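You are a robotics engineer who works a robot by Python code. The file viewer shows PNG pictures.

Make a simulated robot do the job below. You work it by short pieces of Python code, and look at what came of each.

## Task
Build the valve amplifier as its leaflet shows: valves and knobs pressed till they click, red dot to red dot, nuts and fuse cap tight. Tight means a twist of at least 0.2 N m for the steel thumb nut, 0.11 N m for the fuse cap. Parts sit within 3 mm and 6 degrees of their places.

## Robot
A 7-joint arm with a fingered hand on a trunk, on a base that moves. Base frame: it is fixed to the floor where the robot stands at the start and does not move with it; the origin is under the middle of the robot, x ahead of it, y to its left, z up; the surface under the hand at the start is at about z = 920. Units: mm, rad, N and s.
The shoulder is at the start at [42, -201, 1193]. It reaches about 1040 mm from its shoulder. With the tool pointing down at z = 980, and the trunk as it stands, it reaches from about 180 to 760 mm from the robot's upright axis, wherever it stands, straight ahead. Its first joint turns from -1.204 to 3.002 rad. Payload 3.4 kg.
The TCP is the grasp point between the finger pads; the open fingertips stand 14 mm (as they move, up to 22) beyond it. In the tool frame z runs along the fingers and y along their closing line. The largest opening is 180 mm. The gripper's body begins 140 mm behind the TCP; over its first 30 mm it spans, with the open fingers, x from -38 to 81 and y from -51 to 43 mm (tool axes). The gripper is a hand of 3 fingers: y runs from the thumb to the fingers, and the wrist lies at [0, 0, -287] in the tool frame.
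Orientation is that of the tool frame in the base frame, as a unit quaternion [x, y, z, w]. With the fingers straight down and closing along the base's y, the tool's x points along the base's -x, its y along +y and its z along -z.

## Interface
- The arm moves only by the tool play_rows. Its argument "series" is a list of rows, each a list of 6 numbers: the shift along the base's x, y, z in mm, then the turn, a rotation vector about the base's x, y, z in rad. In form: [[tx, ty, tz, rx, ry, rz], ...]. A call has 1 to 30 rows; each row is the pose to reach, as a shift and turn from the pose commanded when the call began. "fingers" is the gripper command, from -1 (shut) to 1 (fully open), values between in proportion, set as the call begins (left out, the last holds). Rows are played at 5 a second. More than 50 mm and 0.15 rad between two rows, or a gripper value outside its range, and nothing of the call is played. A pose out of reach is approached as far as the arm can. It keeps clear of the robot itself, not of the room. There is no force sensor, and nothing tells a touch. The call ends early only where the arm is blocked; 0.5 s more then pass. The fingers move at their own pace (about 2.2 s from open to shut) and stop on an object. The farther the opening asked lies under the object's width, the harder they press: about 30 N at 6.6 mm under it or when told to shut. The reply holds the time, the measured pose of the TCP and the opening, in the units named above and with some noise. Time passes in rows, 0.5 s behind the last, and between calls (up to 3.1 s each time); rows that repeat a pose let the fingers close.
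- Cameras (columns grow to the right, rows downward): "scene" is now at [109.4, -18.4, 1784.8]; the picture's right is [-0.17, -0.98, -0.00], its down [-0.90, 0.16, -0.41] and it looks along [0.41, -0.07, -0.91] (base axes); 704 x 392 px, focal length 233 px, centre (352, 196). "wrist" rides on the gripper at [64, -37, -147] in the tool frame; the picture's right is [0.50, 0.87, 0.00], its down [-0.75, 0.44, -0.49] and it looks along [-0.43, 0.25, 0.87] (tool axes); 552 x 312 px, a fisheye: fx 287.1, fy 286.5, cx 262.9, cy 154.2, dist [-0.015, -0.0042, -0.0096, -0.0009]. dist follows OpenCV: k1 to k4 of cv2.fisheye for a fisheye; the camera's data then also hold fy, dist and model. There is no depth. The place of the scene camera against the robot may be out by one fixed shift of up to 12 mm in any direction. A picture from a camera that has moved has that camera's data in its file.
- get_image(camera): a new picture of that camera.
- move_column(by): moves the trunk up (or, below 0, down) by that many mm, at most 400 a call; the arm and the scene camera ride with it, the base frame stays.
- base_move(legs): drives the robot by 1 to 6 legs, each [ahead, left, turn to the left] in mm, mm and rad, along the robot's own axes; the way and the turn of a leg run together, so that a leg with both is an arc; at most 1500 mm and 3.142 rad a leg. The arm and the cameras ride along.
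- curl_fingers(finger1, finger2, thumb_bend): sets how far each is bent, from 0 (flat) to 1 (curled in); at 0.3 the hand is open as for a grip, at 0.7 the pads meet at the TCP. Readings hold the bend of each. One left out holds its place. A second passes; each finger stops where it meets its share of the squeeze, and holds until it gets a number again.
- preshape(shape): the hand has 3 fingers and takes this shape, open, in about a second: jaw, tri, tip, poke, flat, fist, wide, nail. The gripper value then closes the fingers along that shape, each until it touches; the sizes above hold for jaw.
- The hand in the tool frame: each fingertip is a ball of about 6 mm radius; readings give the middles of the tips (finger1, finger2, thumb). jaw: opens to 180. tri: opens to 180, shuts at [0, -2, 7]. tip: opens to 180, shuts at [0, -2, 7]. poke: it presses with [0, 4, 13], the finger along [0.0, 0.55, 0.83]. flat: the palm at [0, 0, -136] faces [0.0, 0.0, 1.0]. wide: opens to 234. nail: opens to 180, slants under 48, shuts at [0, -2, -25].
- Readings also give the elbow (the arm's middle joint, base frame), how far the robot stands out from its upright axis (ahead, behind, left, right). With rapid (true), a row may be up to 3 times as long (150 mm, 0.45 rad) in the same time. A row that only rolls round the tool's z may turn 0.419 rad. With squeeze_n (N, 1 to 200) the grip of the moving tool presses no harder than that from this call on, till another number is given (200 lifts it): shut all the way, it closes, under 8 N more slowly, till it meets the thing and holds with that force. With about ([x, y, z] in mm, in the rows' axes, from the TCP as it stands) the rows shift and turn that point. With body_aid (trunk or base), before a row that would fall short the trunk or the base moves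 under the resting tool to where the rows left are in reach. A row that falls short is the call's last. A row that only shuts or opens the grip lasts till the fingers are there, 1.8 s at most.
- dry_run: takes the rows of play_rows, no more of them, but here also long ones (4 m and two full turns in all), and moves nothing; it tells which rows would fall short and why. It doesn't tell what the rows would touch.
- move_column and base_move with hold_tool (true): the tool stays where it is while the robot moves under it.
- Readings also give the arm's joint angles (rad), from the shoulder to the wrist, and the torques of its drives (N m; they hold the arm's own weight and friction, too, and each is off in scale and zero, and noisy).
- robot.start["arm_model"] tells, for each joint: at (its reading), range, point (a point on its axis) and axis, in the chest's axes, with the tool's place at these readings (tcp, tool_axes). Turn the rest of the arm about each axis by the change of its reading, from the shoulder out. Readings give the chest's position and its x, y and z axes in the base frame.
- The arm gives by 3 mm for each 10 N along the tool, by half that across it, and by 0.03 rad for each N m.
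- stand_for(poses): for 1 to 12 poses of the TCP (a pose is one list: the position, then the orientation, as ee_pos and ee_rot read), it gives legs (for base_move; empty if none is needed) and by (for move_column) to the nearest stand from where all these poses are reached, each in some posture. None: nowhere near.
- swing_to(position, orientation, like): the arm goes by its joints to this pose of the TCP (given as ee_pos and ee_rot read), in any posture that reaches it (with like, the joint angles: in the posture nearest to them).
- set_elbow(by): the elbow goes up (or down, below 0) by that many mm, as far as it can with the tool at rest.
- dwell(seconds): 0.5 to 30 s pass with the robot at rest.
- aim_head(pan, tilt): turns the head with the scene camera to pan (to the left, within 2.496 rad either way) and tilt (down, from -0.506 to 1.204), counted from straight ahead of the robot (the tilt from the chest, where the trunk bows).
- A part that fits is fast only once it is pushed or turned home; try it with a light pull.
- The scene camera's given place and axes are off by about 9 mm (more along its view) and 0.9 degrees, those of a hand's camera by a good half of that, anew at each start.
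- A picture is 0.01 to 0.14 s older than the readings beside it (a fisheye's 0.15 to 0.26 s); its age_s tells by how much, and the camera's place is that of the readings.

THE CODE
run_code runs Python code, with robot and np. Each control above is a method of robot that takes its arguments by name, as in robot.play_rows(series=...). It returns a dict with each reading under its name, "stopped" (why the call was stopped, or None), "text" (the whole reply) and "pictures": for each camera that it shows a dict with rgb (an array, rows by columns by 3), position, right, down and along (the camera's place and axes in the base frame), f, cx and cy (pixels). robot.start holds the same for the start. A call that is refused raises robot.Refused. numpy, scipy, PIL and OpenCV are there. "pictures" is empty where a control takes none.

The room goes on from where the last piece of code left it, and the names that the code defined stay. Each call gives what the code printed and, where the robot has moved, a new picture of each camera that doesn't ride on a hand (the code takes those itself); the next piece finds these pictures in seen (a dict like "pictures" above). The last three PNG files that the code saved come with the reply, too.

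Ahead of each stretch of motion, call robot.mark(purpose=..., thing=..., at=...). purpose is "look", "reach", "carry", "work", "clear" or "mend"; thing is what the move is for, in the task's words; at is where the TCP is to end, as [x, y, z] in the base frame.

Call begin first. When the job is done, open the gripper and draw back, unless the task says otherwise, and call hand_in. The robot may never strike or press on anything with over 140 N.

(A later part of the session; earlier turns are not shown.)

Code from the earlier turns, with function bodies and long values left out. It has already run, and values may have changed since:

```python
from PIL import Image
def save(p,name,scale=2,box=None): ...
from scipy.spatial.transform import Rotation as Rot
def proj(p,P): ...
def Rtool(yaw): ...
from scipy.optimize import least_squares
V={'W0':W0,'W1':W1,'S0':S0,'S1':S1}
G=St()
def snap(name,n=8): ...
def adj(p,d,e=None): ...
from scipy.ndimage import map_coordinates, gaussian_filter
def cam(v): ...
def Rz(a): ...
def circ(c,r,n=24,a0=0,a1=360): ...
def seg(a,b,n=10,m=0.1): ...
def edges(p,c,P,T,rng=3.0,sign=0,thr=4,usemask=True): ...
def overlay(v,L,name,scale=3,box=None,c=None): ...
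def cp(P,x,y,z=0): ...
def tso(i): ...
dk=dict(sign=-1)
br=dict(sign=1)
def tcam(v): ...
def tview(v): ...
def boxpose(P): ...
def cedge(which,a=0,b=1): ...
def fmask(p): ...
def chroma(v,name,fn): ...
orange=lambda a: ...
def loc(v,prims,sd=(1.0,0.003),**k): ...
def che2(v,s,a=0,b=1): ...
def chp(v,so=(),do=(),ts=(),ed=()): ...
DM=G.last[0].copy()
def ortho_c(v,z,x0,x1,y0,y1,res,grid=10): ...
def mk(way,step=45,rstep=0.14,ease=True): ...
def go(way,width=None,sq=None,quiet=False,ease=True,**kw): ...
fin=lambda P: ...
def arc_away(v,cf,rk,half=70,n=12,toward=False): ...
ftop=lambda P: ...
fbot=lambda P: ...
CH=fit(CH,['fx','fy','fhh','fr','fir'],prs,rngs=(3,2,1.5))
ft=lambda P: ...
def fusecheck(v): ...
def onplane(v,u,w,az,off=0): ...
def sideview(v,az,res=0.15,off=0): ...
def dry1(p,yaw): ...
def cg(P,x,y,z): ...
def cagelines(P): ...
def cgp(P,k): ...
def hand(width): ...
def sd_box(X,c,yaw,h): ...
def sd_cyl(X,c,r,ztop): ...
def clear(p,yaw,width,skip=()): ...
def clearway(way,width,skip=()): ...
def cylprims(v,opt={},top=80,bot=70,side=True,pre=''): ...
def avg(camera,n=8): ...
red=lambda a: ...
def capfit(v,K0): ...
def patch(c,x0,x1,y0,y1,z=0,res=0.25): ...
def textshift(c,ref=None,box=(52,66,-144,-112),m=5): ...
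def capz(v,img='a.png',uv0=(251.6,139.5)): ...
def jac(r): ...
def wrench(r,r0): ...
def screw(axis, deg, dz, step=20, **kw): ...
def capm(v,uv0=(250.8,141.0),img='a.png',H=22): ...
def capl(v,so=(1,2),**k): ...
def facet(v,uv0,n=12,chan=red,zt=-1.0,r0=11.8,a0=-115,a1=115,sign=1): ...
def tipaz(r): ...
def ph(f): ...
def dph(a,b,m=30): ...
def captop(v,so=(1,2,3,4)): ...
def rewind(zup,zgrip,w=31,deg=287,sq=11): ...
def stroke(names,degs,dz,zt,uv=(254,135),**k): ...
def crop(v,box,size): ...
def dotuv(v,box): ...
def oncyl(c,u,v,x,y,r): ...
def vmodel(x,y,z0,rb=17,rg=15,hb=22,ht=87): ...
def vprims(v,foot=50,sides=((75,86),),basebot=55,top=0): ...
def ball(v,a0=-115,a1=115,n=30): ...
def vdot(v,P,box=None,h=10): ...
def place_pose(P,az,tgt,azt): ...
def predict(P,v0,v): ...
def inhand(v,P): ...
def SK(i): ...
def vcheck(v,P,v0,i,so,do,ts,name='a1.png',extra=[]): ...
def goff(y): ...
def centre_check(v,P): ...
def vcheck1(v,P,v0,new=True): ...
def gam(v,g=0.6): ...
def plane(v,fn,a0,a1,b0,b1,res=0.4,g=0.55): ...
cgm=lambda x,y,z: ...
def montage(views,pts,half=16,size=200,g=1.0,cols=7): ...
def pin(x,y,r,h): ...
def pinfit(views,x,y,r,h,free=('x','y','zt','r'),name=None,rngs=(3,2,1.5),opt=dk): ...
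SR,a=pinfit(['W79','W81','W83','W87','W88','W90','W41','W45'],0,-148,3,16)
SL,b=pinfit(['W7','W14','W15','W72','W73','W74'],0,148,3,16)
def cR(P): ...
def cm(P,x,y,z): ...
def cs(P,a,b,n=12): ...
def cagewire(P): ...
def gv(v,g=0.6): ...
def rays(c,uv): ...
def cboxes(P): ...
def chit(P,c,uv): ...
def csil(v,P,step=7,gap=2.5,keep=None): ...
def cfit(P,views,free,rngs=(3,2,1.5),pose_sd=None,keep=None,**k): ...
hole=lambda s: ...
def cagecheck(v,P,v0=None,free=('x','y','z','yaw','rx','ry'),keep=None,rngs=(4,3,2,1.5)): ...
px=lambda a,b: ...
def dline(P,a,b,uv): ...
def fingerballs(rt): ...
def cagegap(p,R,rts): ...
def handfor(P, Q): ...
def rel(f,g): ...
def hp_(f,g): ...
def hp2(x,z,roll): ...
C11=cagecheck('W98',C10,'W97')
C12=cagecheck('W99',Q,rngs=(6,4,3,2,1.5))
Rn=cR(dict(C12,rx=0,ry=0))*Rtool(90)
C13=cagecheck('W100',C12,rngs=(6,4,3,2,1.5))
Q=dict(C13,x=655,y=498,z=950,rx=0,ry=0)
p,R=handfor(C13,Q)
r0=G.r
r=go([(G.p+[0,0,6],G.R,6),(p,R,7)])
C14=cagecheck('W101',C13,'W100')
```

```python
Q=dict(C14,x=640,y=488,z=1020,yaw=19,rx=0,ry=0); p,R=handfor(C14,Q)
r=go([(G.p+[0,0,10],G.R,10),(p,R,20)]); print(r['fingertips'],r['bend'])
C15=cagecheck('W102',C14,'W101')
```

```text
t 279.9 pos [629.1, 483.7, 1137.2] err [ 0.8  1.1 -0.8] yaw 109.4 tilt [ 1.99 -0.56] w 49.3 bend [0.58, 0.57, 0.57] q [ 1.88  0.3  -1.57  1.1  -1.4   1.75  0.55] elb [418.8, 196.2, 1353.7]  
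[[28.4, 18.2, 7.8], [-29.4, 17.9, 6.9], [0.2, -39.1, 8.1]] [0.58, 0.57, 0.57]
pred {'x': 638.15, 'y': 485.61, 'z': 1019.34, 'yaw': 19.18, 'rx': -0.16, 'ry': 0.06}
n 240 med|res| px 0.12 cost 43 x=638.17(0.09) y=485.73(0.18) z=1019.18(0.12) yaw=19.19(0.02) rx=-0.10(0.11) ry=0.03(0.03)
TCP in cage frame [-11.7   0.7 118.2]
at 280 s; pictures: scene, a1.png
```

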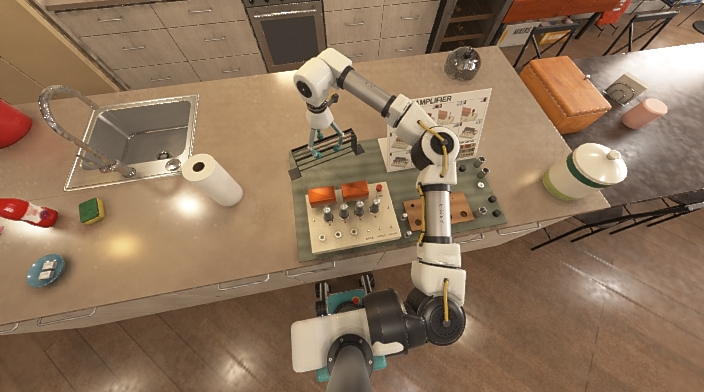

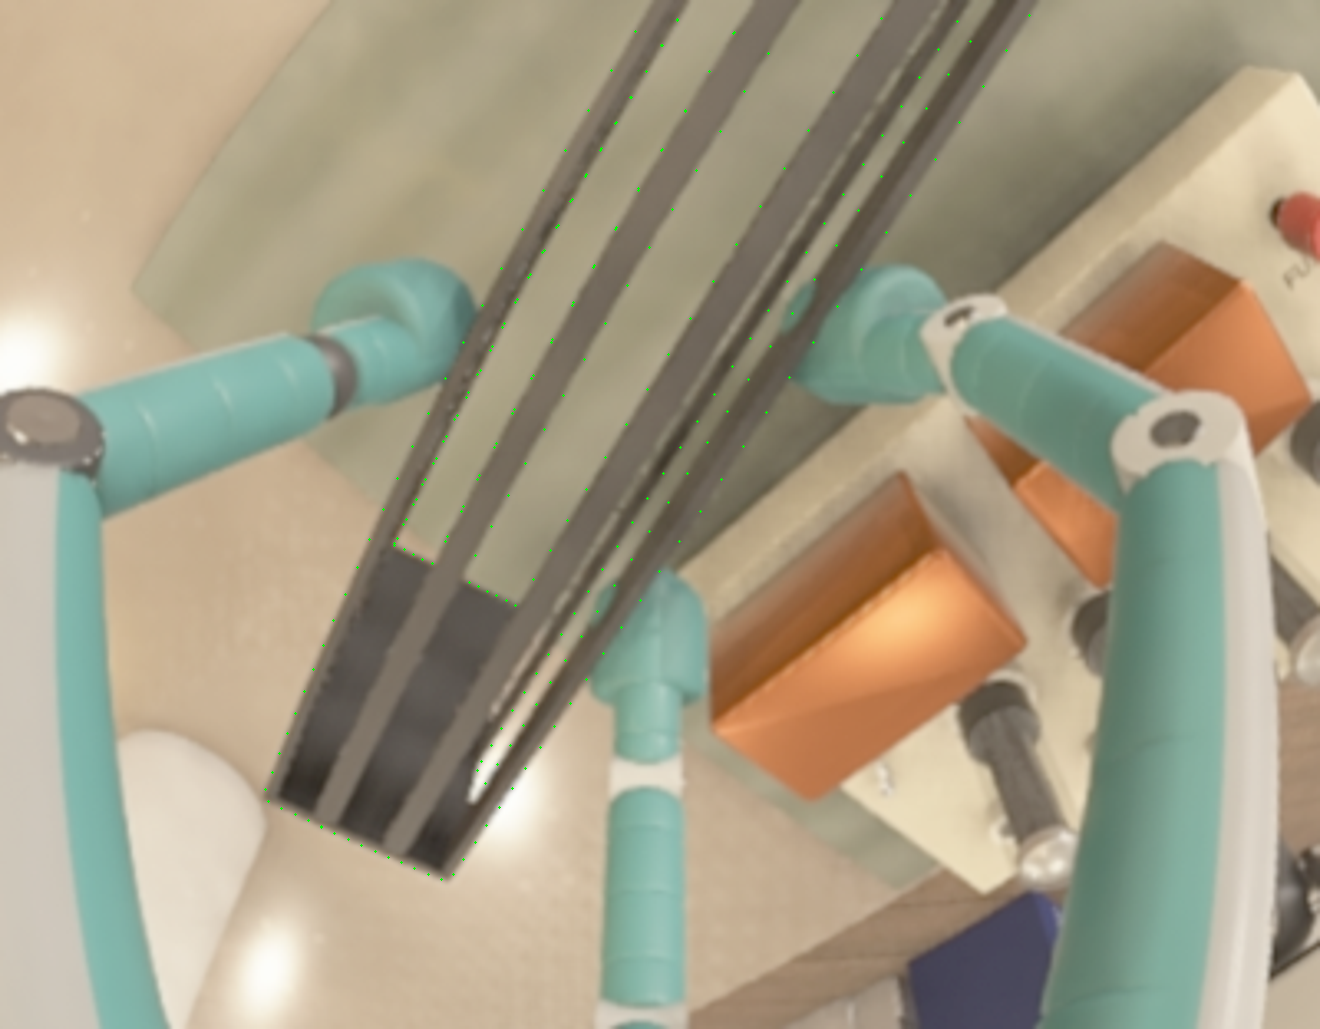

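```python
def cq(P,x,y,z,yaw=None):
    w=cp(CH,x,y,0); return dict(P,x=w[0],y=w[1],z=z,yaw=CH['yaw'] if yaw is None else yaw,rx=0,ry=0)
way=[handfor(C15,cq(C15,185,30,1062,12))+(28,),handfor(C15,cq(C15,110,0,1074))+(32,),handfor(C15,cq(C15,18,0,1074))+(32,),handfor(C15,cq(C15,0,0,1066))+(12,)]
r=go(way); print(r['fingertips'],r['bend'])
snap('W103'); save(gam('W103',0.75),'a2.png',2.6)
C16=cagecheck('W103',C15,'W102')
```

```text
t 282.8 pos [401.5, 406.6, 1184.5] err [ 0.9  0.3 -0.3] yaw 94.9 tilt [ 1.82 -0.89] w 49.5 bend [0.57, 0.57, 0.57] q [ 2.06  0.66 -1.52  1.91 -1.15  1.76  1.28] elb [357.9, 70.0, 1399.8]  
[[28.4, 18.2, 7.8], [-29.8, 18.4, 7.0], [0.2, -39.1, 8.1]] [0.57, 0.57, 0.57]
pred {'x': 413.08, 'y': 409.29, 'z': 1068.18, 'yaw': 4.87, 'rx': 0.29, 'ry': -0.03}
n 242 med|res| px 0.14 cost 60 x=413.31(0.06) y=409.82(0.19) z=1067.79(0.12) yaw=5.02(0.02) rx=0.48(0.11) ry=-0.15(0.03)
TCP in cage frame [-11.7   0.7 118.6]
at 283 s; pictures: scene, a2.png, a1.png
```

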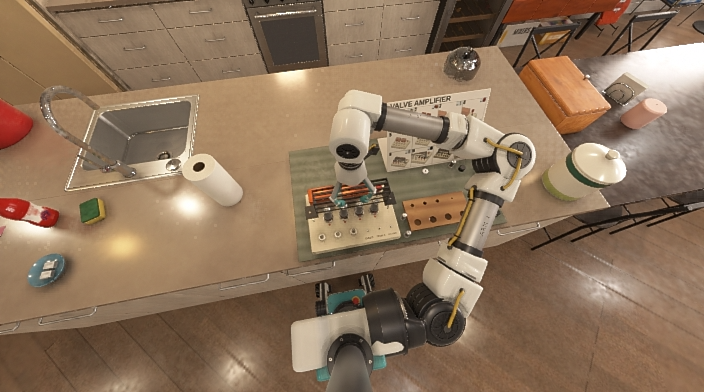

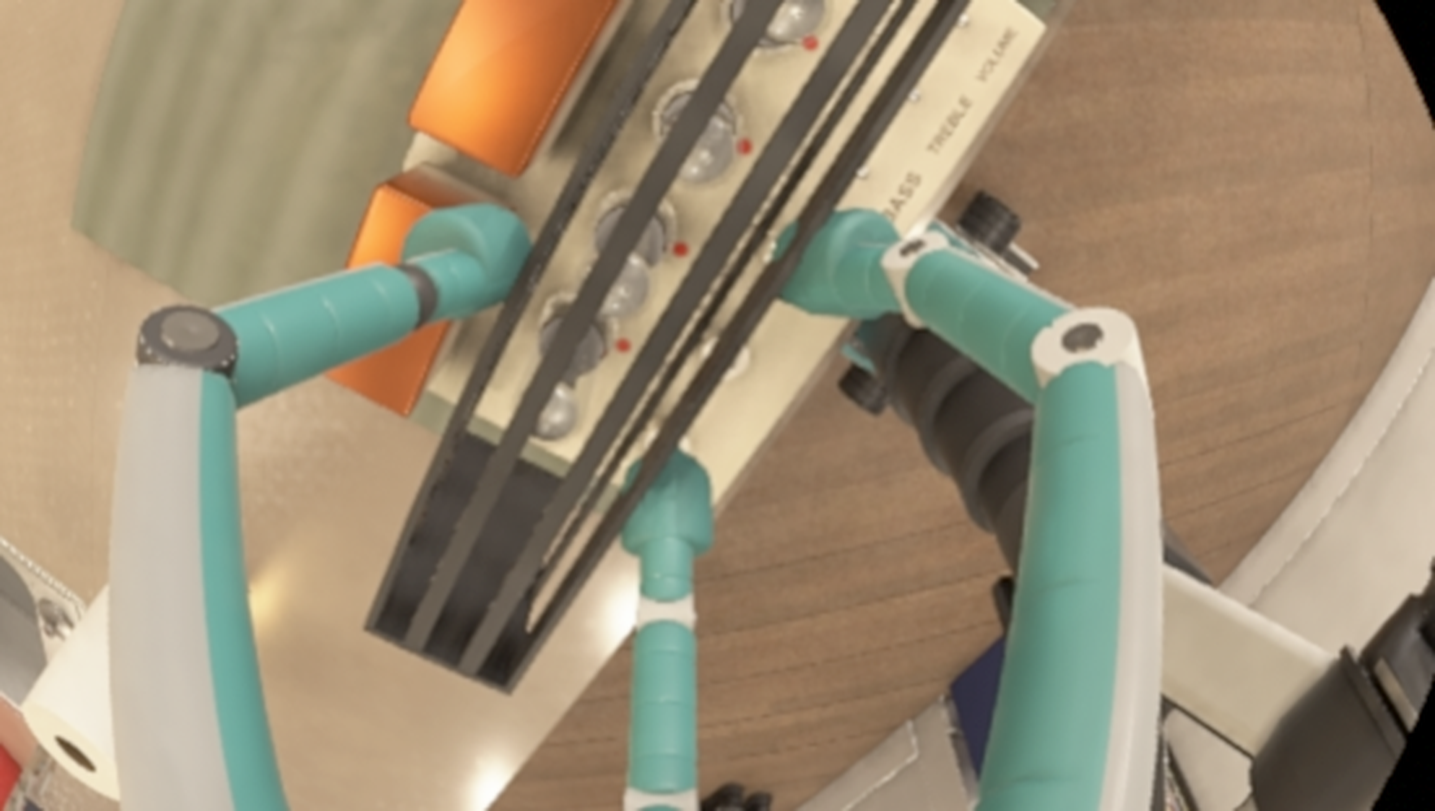

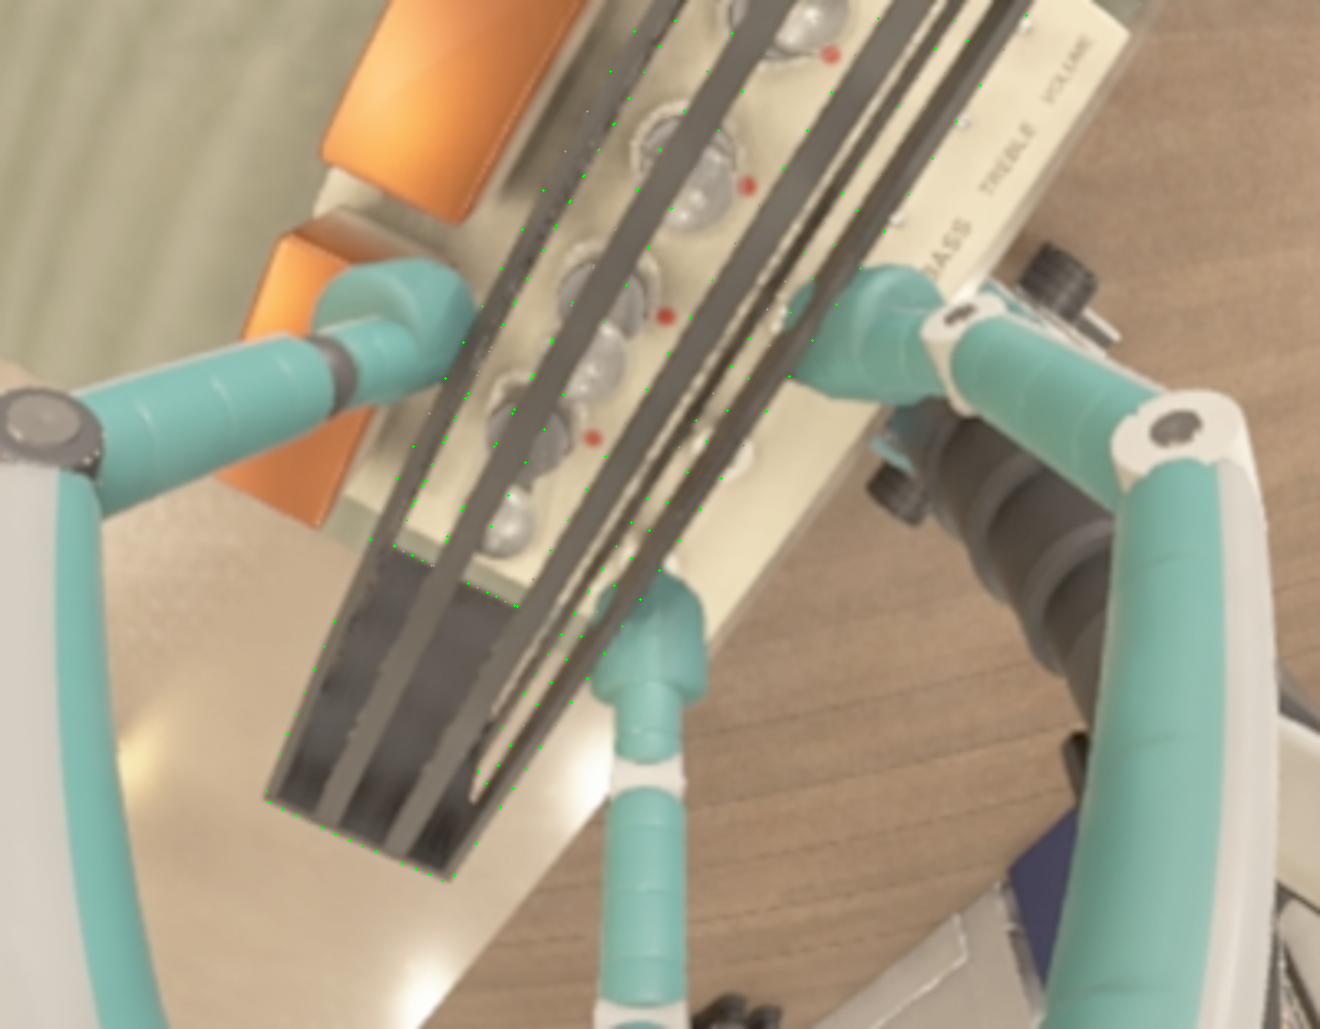

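```python
def locdots(v,do=(1,2,3,4),extra=[],sd=(1.0,0.003)):
    V[v].pop('E',None); c=cam(v); use=[]
    a=V[v]['rgb'].astype(float); g=np.maximum(0,a[...,0]-1.45*a[...,1])
    U=proj(c,np.array([cp(CH,CH['dx'],(i-2.5)*60,0) for i in do])); obs=[]
    for i,(u,w) in zip(do,U):
        for k in range(3):
            u0,w0=int(round(u)),int(round(w)); R_=9 if k==0 else 7
            if w0<R_ or u0<R_: u=None; break
            s=g[w0-R_:w0+R_+1,u0-R_:u0+R_+1]; s=np.clip(s-0.2*s.max(),0,0.5*s.max()); Y,X=np.mgrid[w0-R_:w0+R_+1,u0-R_:u0+R_+1]; u,w=(s*X).sum()/s.sum(),(s*Y).sum()/s.sum()
        if u is not None: obs.append((cp(CH,CH['dx'],(i-2.5)*60,0),(u,w)))
    X=np.array([o[0] for o in obs]); Uo=np.array([o[1] for o in obs])
    f=lambda e:np.r_[(proj(adj(V[v],DM,e),X)-Uo).ravel()/0.12,e[:3]/sd[0],e[3:]/sd[1]]
    s=least_squares(f,np.zeros(6),x_scale=[1,1,1,.003,.003,.003]); V[v]['E']=s.x; print('loc',s.x.round(4),'res px',(s.fun[:-6]*0.12).round(2))
def creport(P):
    o=[]
    for s,S in ((-1,SR),(1,SL)):
        h=cm(P,0,s*147.4,0); d=Rz(-CH['yaw'])@(h-cp(CH,0.2,s*147.4+0.1,0)); o.append(d.round(2))
    print('hole minus stud (chassis x,y,height): right',o[0],'left',o[1])
def cagestep(v,P,v0,do=(1,2,3,4)):
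    if v not in V: snap(v)
    locdots(v,do); Q=cagecheck(v,P,v0,rngs=(2.5,2,1.5)); creport(Q); return Q
C16=cagestep('W103',C15,'W102')
p,R=handfor(C16,cq(C16,0,0,1002))
r=go([(p+[0,0,50],R,12),(p,R,14)]); r0=r
C17=cagestep('W104',C16,'W103')
```

```text
loc [ 0.7513 -0.4955 -0.0435 -0.0032 -0.0026  0.0047] res px [ 0.11 -0.12 -0.31  0.09  0.16  0.06  0.05 -0.06]
pred {'x': 414.23, 'y': 407.85, 'z': 1067.89, 'yaw': 5.14, 'rx': 0.09, 'ry': -0.16}
n 242 med|res| px 0.14 cost 60 x=414.46(0.06) y=408.38(0.19) z=1067.50(0.12) yaw=5.28(0.02) rx=0.29(0.11) ry=-0.28(0.03)
TCP in cage frame [-12.4   1.9 118.9]
hole minus stud (chassis x,y,height): right [ 4.04  0.88 87.99] left [ 2.62  0.87 89.47]
t 284.8 pos [398.6, 407.4, 1118.5] err [ 0.9  1.7 -0.9] yaw 94.6 tilt [ 1.51 -1.24] w 49.5 bend [0.57, 0.57, 0.57] q [ 2.    0.67 -1.59  2.   -1.23  1.66  1.32] elb [367.5, 62.6, 1371.6]  
loc [ 1.5353  1.2913  0.363  -0.0051 -0.0046  0.0065] res px [ 0.22 -0.4  -0.56  0.44  0.31  0.22  0.03 -0.3 ]
pred {'x': 410.53, 'y': 407.43, 'z': 1000.87, 'yaw': 4.94, 'rx': -0.19, 'ry': -0.12}
n 237 med|res| px 0.13 cost 57 x=410.53(0.06) y=407.32(0.19) z=1000.90(0.13) yaw=4.94(0.02) rx=-0.21(0.11) ry=-0.10(0.03)
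TCP in cage frame [-13.6   0.6 118.7]
hole minus stud (chassis x,y,height): right [-0.84  0.16 22.68] left [-0.5   0.16 21.59]
at 285 s; pictures: scene, a1.png
```

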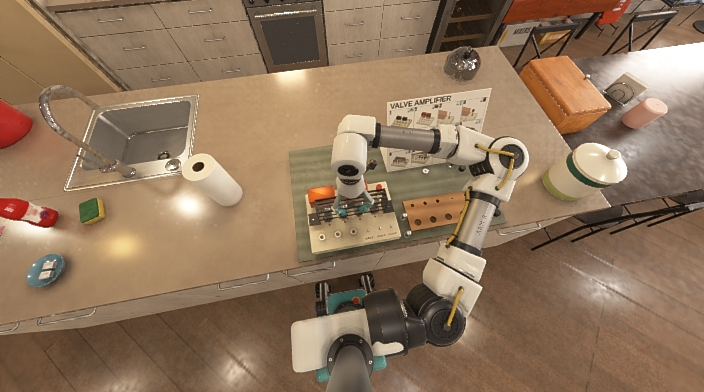

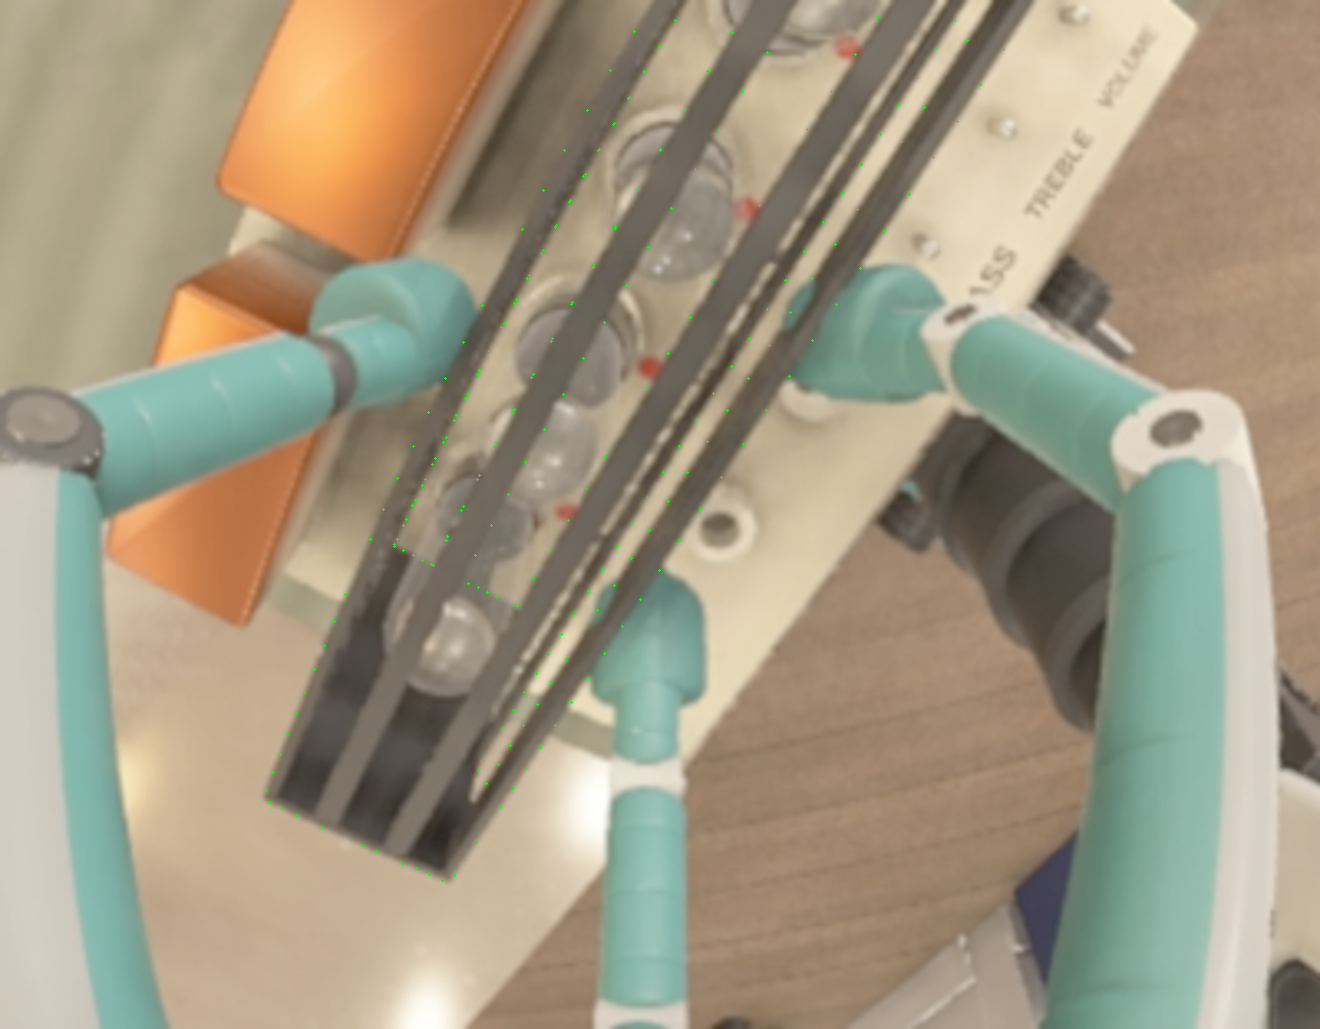

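```python
def visible(v,Pc,fn,margin=2.0):
    c=cam(v); X,T=fn(CH); uv=proj(c,X); ok=np.ones(len(X),bool)
    for d in ((0,0),(margin,0),(-margin,0),(0,margin),(0,-margin)): ok&=~chit(Pc,c,uv+d)
    return lambda P:tuple(a[ok] for a in fn(P))
dot24=lambda i:(lambda P:circ(cp(P,P['dx'],(i-2.5)*60,0),P['dr'],24))
def loc2(v,Pc,sd=(1.0,0.003)):
    vr=chroma(v,v+'r',red)
    V[v]['E']=V[v].get('E',np.zeros(6))
    a=V[v]['rgb']; M=[]
    for it,rg in enumerate((2.5,1.5,1.2)):
        c=cam(v); M=[]
        for i in (1,2,3,4):
            fn=visible(v,Pc,dot24(i),1.5); X,T=fn(CH)
            if len(X)>3: M.append((X,)+edges(V[vr],c,X,T,rng=rg,usemask=True,**br))
        for i in (1,2,3):
            X,T=visible(v,Pc,tso(i))(CH)
            if len(X)>10: M.append((X,)+edges(V[v],c,X,T,rng=rg,**dk))
        f=lambda e:np.r_[np.concatenate([((proj(adj(V[v],DM,e),X)-m)*n).sum(1)[ok] for X,m,n,ok in M])/0.3,e[:3]/sd[0],e[3:]/sd[1]]
        s=least_squares(f,V[v]['E'],loss='soft_l1',x_scale=[1,1,1,.003,.003,.003]); 
        Pc=dict(Pc); c0=cam(v); V[v]['E']=s.x; c=cam(v); Mm=np.array([c['right'],c['down'],c['along']]).T@np.array([c0['right'],c0['down'],c0['along']])
        b=c['position']+Mm@(np.array([Pc['x'],Pc['y'],Pc['z']])-c0['position']); e=np.degrees(cR(Pc).inv().apply(Rot.from_matrix(Mm).as_rotvec())); Pc.update(x=b[0],y=b[1],z=b[2],rx=Pc['rx']+e[0],ry=Pc['ry']+e[1],yaw=Pc['yaw']+e[2])
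    print('loc',s.x.round(4),'n',[int(q[3].sum()) for q in M],'med %.2f'%np.median(abs(s.fun[:-6]*.3))); creport(Pc)
    overlay(gv(v),[q[0][q[3]] for q in M],'a2.png',5,(200,0,400,200)); return Pc
C16b=loc2('W103',C16)
C17b=loc2('W104',C17)
s=avg('scene',16); V['S104']=s; save(s,'a3.png',11,(295,175,405,255))
```

```text
loc [ 0.9433 -0.7817  0.6521 -0.0031 -0.0019  0.0025] n [24, 24, 24, 24] med 0.47
hole minus stud (chassis x,y,height): right [ 3.84  0.63 88.69] left [ 3.07  0.62 90.19]
loc [ 2.1111 -0.2865  0.1798 -0.0011 -0.0014  0.0004] n [15, 14, 13, 12, 3, 16, 0] med 0.25
hole minus stud (chassis x,y,height): right [-1.7  -0.22 22.17] left [ 0.44 -0.23 22.33]
at 285 s; pictures: a2.png, a3.png
```

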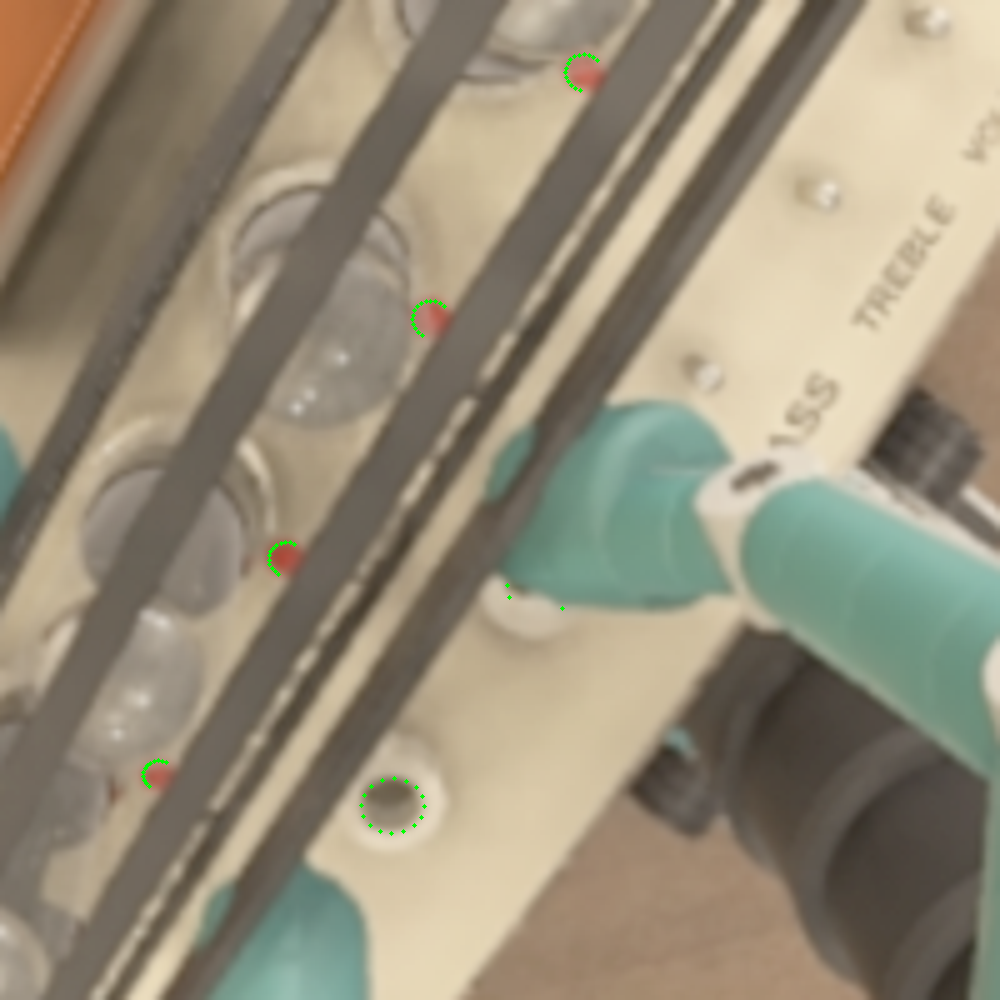

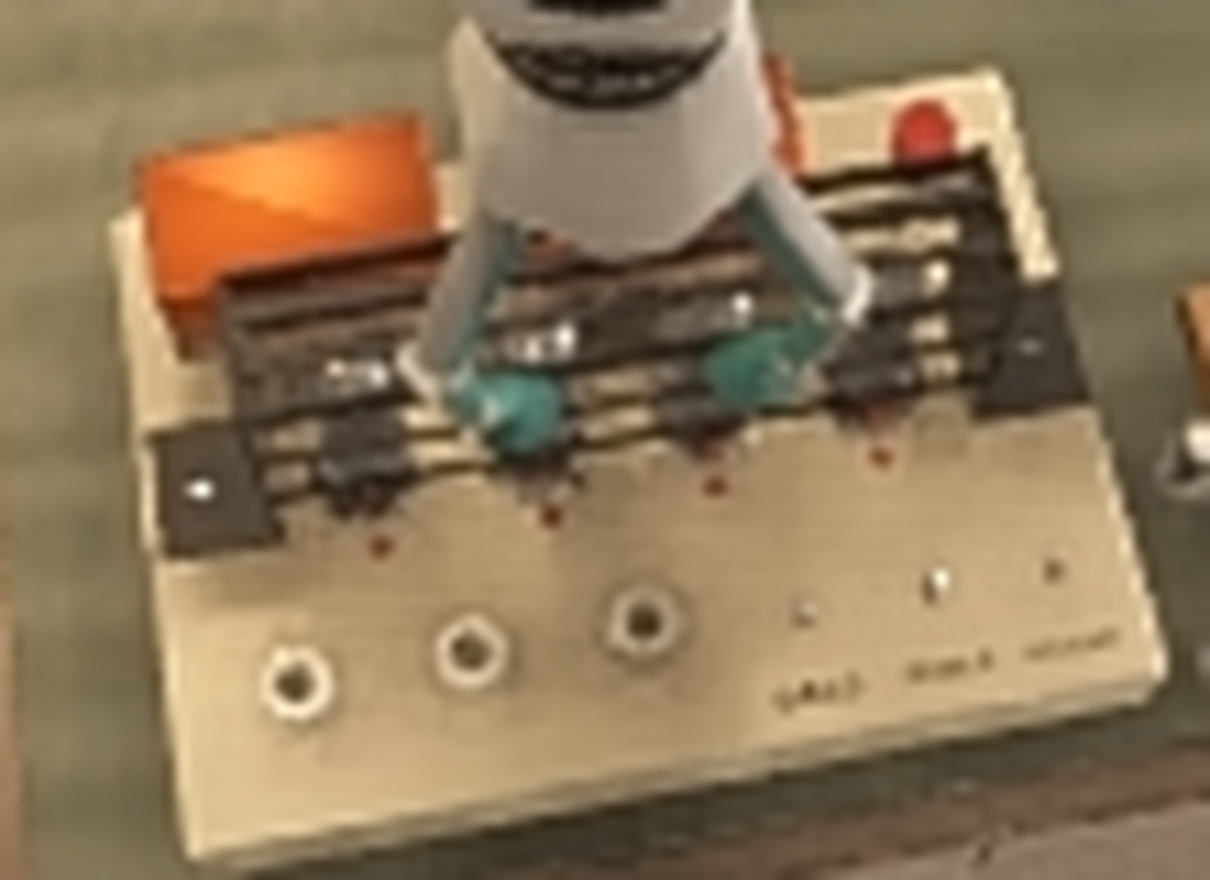

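```python
def samp(v,c,X,fn=lambda a:a.mean(2),sg=0):
    g=fn(V[v]['rgb'].astype(float)); g=gaussian_filter(g,sg) if sg else g; uv=proj(c,X); return map_coordinates(g,[uv[:,1],uv[:,0]],order=3,mode='nearest')
def patch(x0,x1,y0,y1,z=0,res=0.6):
    A,B=np.meshgrid(np.arange(x0,x1,res),np.arange(y0,y1,res)); return np.stack([A.ravel(),B.ravel(),z+0*A.ravel()],1),A.shape
toW=lambda L:L@Rz(CH['yaw']).T+[CH['x'],CH['y'],CH['z']]
def pshift(v,vr,box,z=0,sg=(0.7,0.3),fn=lambda a:a.mean(2)):
    L,sh=patch(*box,z=z); ref=samp(vr,cam(vr),toW(L),fn,sg[1]); Bm=np.c_[np.ones(len(L)),L[:,:2]-L[:,:2].mean(0)]
    def f(d):
        a=samp(v,cam(v),toW(L+[d[0],d[1],0]),fn,sg[0]); M=np.c_[Bm,ref]; return a-M@np.linalg.lstsq(M,a,rcond=None)[0]
    s=least_squares(f,[0.01,0.01],diff_step=None,x_scale=0.3); return s.x
V['W103']['E']=np.array([0.85,-0.63,0.3,-0.0032,-0.0022,0.0036])
ims=[ortho_c(v,0,-125,-10,-175,100,0.3) for v in ('W103','W104')]; Image.fromarray(np.vstack(ims)).save('a1.png')
print(CH['yaw'])
```

```text
5.010161622267563
at 285 s; pictures: a1.png
```

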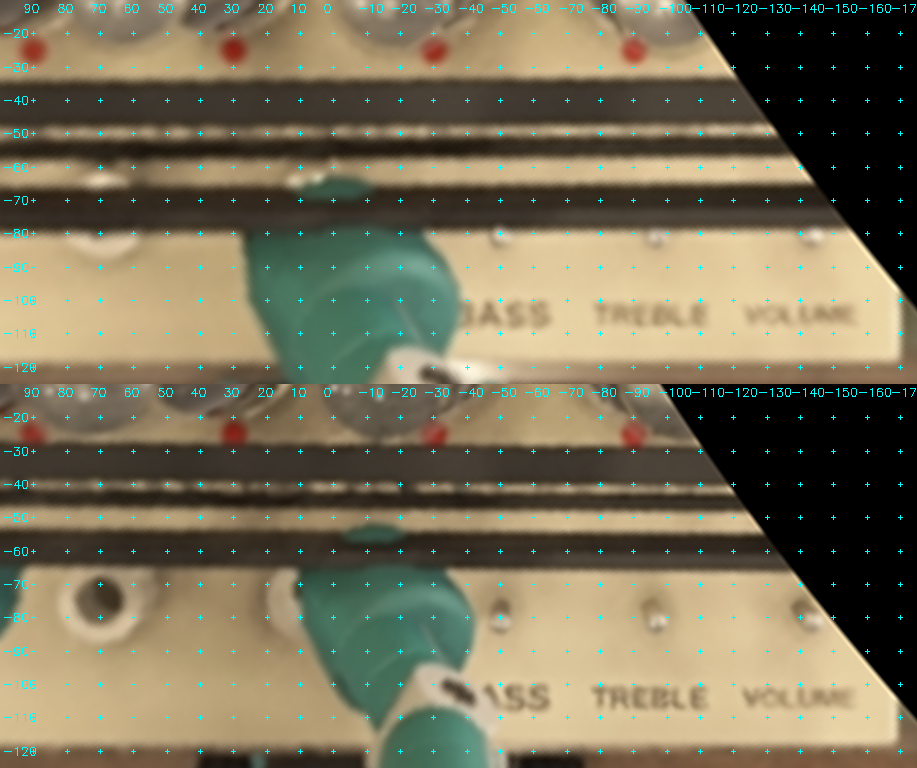

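```python
def loc3(v,Pc,sd=(1.0,0.003),show=True):
    vr=chroma(v,v+'r',red); V[v]['E']=V[v].get('E',np.zeros(6)); xe=-118.3
    for it,rg in enumerate((2.5,1.5,1.2)):
        c=cam(v); M=[]
        for i in (1,2,3,4):
            X,T=visible(v,Pc,dot24(i),1.5)(CH); n_=np.abs(T@Rz(CH['yaw'])[:,0])>0.8
            if i<3: X,T=X[n_],T[n_]
            if len(X)>1: M.append((X,0)+edges(V[vr],c,X,T,rng=rg,**br))
        X,T=visible(v,Pc,tso(2))(CH)
        if len(X)>12: M.append((X,0)+edges(V[v],c,X,T,rng=rg,**dk))
        X,T=visible(v,Pc,lambda P:seg(cp(P,xe,-165,0),cp(P,xe,160,0),70,0),3)(CH); M.append((X,1)+edges(V[v],c,X,T,rng=rg,sign=0))
        ux=Rz(CH['yaw'])[:,0]
        f=lambda e:np.r_[np.concatenate([((proj(adj(V[v],DM,e[:6]),X+k*e[6]*ux)-m)*n).sum(1)[ok]*(0.6 if k else 1) for X,k,m,n,ok in M])/0.3,e[:3]/sd[0],e[3:6]/sd[1],e[6]/2]
        s=least_squares(f,np.r_[V[v]['E'],0],loss='soft_l1',x_scale=[1,1,1,.003,.003,.003,1]); xe+=s.x[6]
        Pc=dict(Pc); c0=cam(v); V[v]['E']=s.x[:6]; c=cam(v); Mm=np.array([c['right'],c['down'],c['along']]).T@np.array([c0['right'],c0['down'],c0['along']])
        b=c['position']+Mm@(np.array([Pc['x'],Pc['y'],Pc['z']])-c0['position']); e=np.degrees(cR(Pc).inv().apply(Rot.from_matrix(Mm).as_rotvec())); Pc.update(x=b[0],y=b[1],z=b[2],rx=Pc['rx']+e[0],ry=Pc['ry']+e[1],yaw=Pc['yaw']+e[2])
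    print('loc',s.x.round(4),'xe %.2f'%xe,'n',[int(q[4].sum()) for q in M],'med %.2f'%np.median(abs(s.fun[:-7]*.3))); creport(Pc)
    X,k,m,n,ok=M[-1]; rr=((proj(cam(v),X+s.x[6]*ux)-m)*n).sum(1); print('edge res',rr[ok][::3].round(1))
    return Pc
C16b=cagecheck('W103',C15,'W102',rngs=(2.5,2,1.5)); C16b=loc3('W103',C16b)
C17b=cagecheck('W104',C16b,'W103',rngs=(2.5,2,1.5)); C17b=loc3('W104',C17b)
for nm,bx in (('SS',(-110,-99,-67,-52)),('TREBLE',(-110,-98,-116,-77)),('VOLUME',(-110,-98,-158,-120))): print(nm,pshift('W104','W103',bx).round(2))
# scene picture
sv='S104'; S_=V[sv]; print({k:S_[k] for k in ('position',)})
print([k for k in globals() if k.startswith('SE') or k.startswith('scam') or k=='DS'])
```

```text
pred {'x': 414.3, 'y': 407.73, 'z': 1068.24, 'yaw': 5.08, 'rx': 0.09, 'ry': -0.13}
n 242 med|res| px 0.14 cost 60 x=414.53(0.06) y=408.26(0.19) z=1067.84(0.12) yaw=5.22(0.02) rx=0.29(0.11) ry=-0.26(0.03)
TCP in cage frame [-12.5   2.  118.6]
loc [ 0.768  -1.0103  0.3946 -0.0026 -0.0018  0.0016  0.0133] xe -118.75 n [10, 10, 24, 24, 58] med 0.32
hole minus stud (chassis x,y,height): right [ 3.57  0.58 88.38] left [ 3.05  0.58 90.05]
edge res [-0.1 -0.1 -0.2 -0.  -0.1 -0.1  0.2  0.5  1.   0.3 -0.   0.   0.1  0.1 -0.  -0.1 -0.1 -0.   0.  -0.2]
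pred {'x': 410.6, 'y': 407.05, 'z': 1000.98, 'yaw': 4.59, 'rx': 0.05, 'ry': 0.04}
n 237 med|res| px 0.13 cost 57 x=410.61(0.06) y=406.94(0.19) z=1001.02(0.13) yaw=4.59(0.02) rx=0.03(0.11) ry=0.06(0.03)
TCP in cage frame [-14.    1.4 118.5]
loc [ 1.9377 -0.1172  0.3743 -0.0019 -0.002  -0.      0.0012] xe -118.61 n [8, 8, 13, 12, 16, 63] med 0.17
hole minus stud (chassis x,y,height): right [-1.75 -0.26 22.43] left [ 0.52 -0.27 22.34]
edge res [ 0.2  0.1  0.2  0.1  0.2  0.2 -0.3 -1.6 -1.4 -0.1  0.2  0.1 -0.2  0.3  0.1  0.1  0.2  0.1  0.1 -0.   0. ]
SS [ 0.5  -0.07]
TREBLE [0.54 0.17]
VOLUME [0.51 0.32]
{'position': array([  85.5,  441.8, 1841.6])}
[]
at 285 s; pictures: a1.png
```

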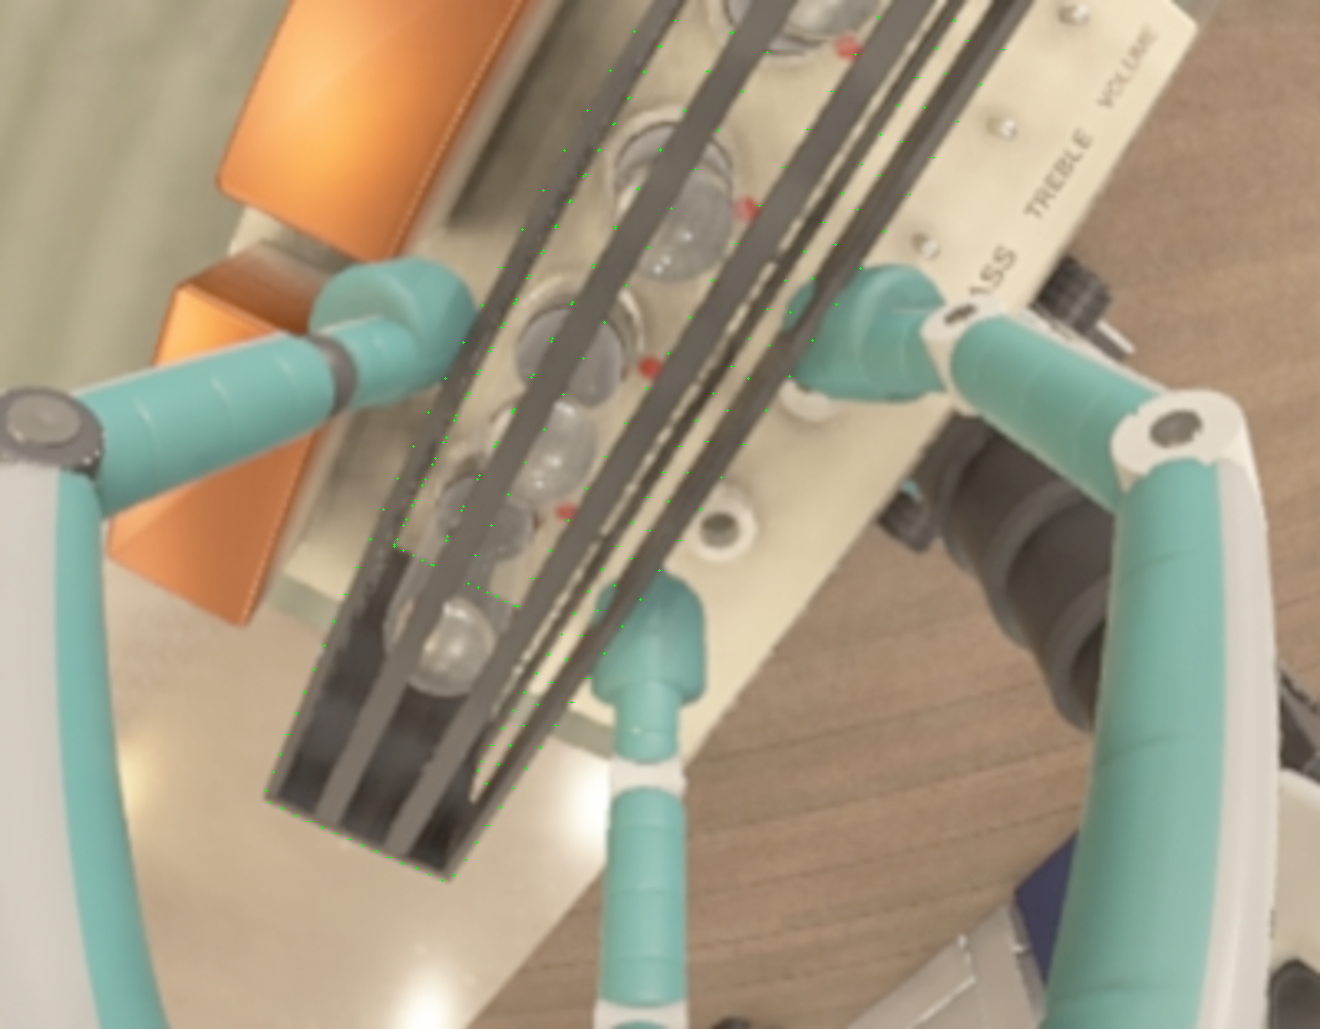

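```python
def sloc(sv):
    p=V[sv]; a=p['rgb'].astype(float); X=np.array([cp(CH,CH['dx'],(i-2.5)*60,0) for i in (1,2,3,4)]+[cp(CH,CH['tx'],CH['ty0']+60*i,10) for i in range(3)])
    U0=np.array([(881,457),(715,486),(551,515),(379,546),(644,621),(470,652),(296,683)])/11+[295-.5,175-.5]; U=[]
    for k,(u,w) in enumerate(U0):
        u0,w0=int(round(u)),int(round(w)); Y,Xx=np.mgrid[w0-2:w0+3,u0-2:u0+3]; s=a[w0-2:w0+3,u0-2:u0+3]
        g=(s[...,0]-1.15*s[...,1]) if k<4 else -s.mean(2); g=np.maximum(0,g-(g.min()+0.3*(g.max()-g.min()))); U.append(((g*Xx).sum()/g.sum(),(g*Y).sum()/g.sum()))
    U=np.array(U)
    def mk_(e):
        q=dict(p); R=Rot.from_rotvec(e[3:]); q['position']=p['position']+e[:3]
        for k in ('right','down','along'): q[k]=R.apply(p[k])
        return q
    s=least_squares(lambda e:np.r_[(proj(mk_(e),X)-U).ravel()/0.1,e[:3]/8,e[3:]/0.015],np.zeros(6),x_scale=[1,1,1,.002,.002,.002]); print(s.x.round(3),(s.fun[:14]*.1).round(2))
    return mk_(s.x)
def sfeet(sv,c,P):
    out=[]
    for sgn in (-1,1):
        res=[]
        for x,z in ((-P['w'],0),(P['w'],P['ft'])):
            y0,y1=(128,160) if x<0 else (145,160)
            X,T=seg(cm(P,x,sgn*y0,z),cm(P,x,sgn*y1,z),10); m,n,ok=edges(V[sv],c,X,T,rng=1.5,usemask=False); Ux=proj(c,X+cR(P).apply([1,0,0]))-proj(c,X); res.append(np.median((((m-proj(c,X))*n).sum(1)/(Ux*n).sum(1))[ok]))
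        X,T=seg(cm(P,-20,sgn*P['fl'],1),cm(P,20,sgn*P['fl'],1),14); m,n,ok=edges(V[sv],c,X,T,rng=1.5,usemask=False); Uy=proj(c,X+cR(P).apply([0,1,0]))-proj(c,X); res.append(np.median((((m-proj(c,X))*n).sum(1)/(Uy*n).sum(1))[ok]))
        print('foot',sgn,'near,far edge dx, end dy',np.round(res,2))
cs_=sloc('S104'); sfeet('S104',cs_,C17b)
overlay('S104',[cs(C17b,(x,s*125,0),(x,s*163,0),6) for x in (-24.7,24.7) for s in (-1,1)]+[cs(C17b,(-24,s*163.2,1),(24,s*163.2,1),6) for s in (-1,1)]+[cm(C17b,0,s*147.4,1) for s in (-1,1)],'a1.png',13,(295,190,405,240),c=cs_)
```

```text
[ 2.273 -7.736 -4.111 -0.003 -0.013  0.003] [ 0.04  0.13  0.05  0.01 -0.27 -0.08 -0.   -0.1  -0.   -0.12  0.09  0.08  0.1   0.09]
foot -1 near,far edge dx, end dy [-1.84 -1.57  0.42]
foot 1 near,far edge dx, end dy [-1.7  -2.49 -0.7 ]
at 285 s; pictures: a1.png
```

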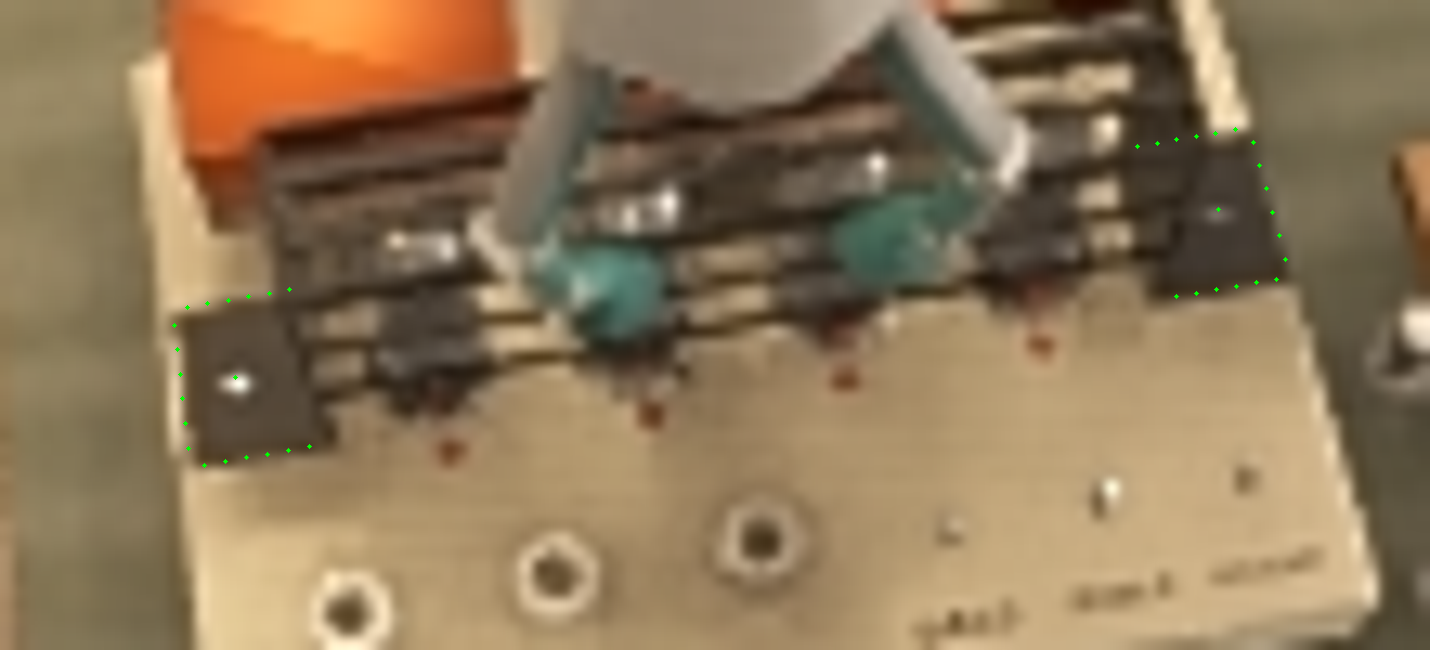

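```python
for k in ('S6','S8','S35','S104'): print(k,V[k]['position'],np.round(V[k]['along'],3))
def sloc2(sv,c0,lum=True,extra=[]):
    p=V[sv]; a=p['rgb'].astype(float); X=np.array([cp(CH,CH['dx'],(i-2.5)*60,0) for i in (1,2,3,4)]+[cp(CH,CH['tx'],CH['ty0']+60*i,10) for i in range(3)])
    def mk_(e):
        q=dict(p); R=Rot.from_rotvec(e[3:]); q['position']=p['position']+e[:3]
        for k in ('right','down','along'): q[k]=R.apply(p[k])
        return q
    e=c0.copy()
    for it in range(3):
        U=[]
        for k,(u,w) in enumerate(proj(mk_(e),X)):
            u0,w0=int(round(u)),int(round(w)); Y,Xx=np.mgrid[w0-2:w0+3,u0-2:u0+3]; s=a[w0-2:w0+3,u0-2:u0+3]
            g=-s[...,1] if (lum or k>=4) else (s[...,0]-1.15*s[...,1]); g=np.maximum(0,g-np.percentile(g,55)); U.append(((g*Xx).sum()/g.sum(),(g*Y).sum()/g.sum()))
        s=least_squares(lambda e:np.r_[(proj(mk_(e),X)-U).ravel()/0.1,e[:3]/8,e[3:]/0.015],e,x_scale=[1,1,1,.002,.002,.002]); e=s.x
    print(sv,e.round(3),(s.fun[:14]*.1).round(2)); return mk_(e)
e0=np.array([2.273,-7.736,-4.111,-0.003,-0.013,0.003])
c2=sloc2('S104',e0); sfeet('S104',c2,C17b)
c3=sloc2('S35',e0)
L=[circ(cp(CH,0,(i-2.5)*60,11.6),20,16) for i in (1,2,3,4)]+[cp(CH,0.2,s*147.4,z) for s in (-1,1) for z in (0,17)]+[cp(CH,CH['dx'],(i-2.5)*60,0) for i in (1,2,3,4)]+[seg(cp(CH,-118.6,-160,0),cp(CH,-118.6,160,0),20)]
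overlay('S35',L,'a1.png',13,(295,190,405,255),c=c3)
for i in (1,2,3,4):
    X,T=circ(cp(CH,0,(i-2.5)*60,11.6),20,32); m,n,ok=edges(V['S35'],c3,X,T,rng=1.2,usemask=False,**br); U=proj(c3,X); A=np.c_[((proj(c3,X+Rz(5)[:,0])-U)*n).sum(1),((proj(c3,X+Rz(5)[:,1])-U)*n).sum(1),np.ones(32)]
    print(i,np.linalg.lstsq(A[ok],((m-U)*n).sum(1)[ok],rcond=None)[0].round(2),ok.sum())
```

```text
S6 [  98.7  445.1 1785.4] [ 0.41  -0.041 -0.911]
S8 [  98.9  445.  1785.4] [ 0.41  -0.041 -0.911]
S35 [  95.5  441.3 1789.2] [ 0.41  -0.039 -0.911]
S104 [  85.5  441.8 1841.6] [ 0.41  -0.04  -0.911]
S104 [ 37.543 -17.033  -0.164   0.021   0.031  -0.047] [ 0.28  0.61  0.29  0.67 -0.4  -0.41 -0.37  0.3  -0.09 -1.35  0.09 -0.35  0.2   0.54]
foot -1 near,far edge dx, end dy [ 5.33 -6.17 -0.06]
foot 1 near,far edge dx, end dy [ 0.93 -0.17 -3.81]
S35 [29.05  -3.657  0.042 -0.006  0.02  -0.004] [ 0.15  0.15  0.14  0.15 -0.02  0.06 -0.35  0.43 -0.04 -0.45 -0.04 -0.26  0.16 -0.07]
1 [-3.47  0.98  0.13] 32
2 [-3.06  0.55  0.11] 32
3 [-2.06 -0.27  0.16] 32
4 [-1.39 -0.81  0.16] 32
at 285 s; pictures: a1.png
```

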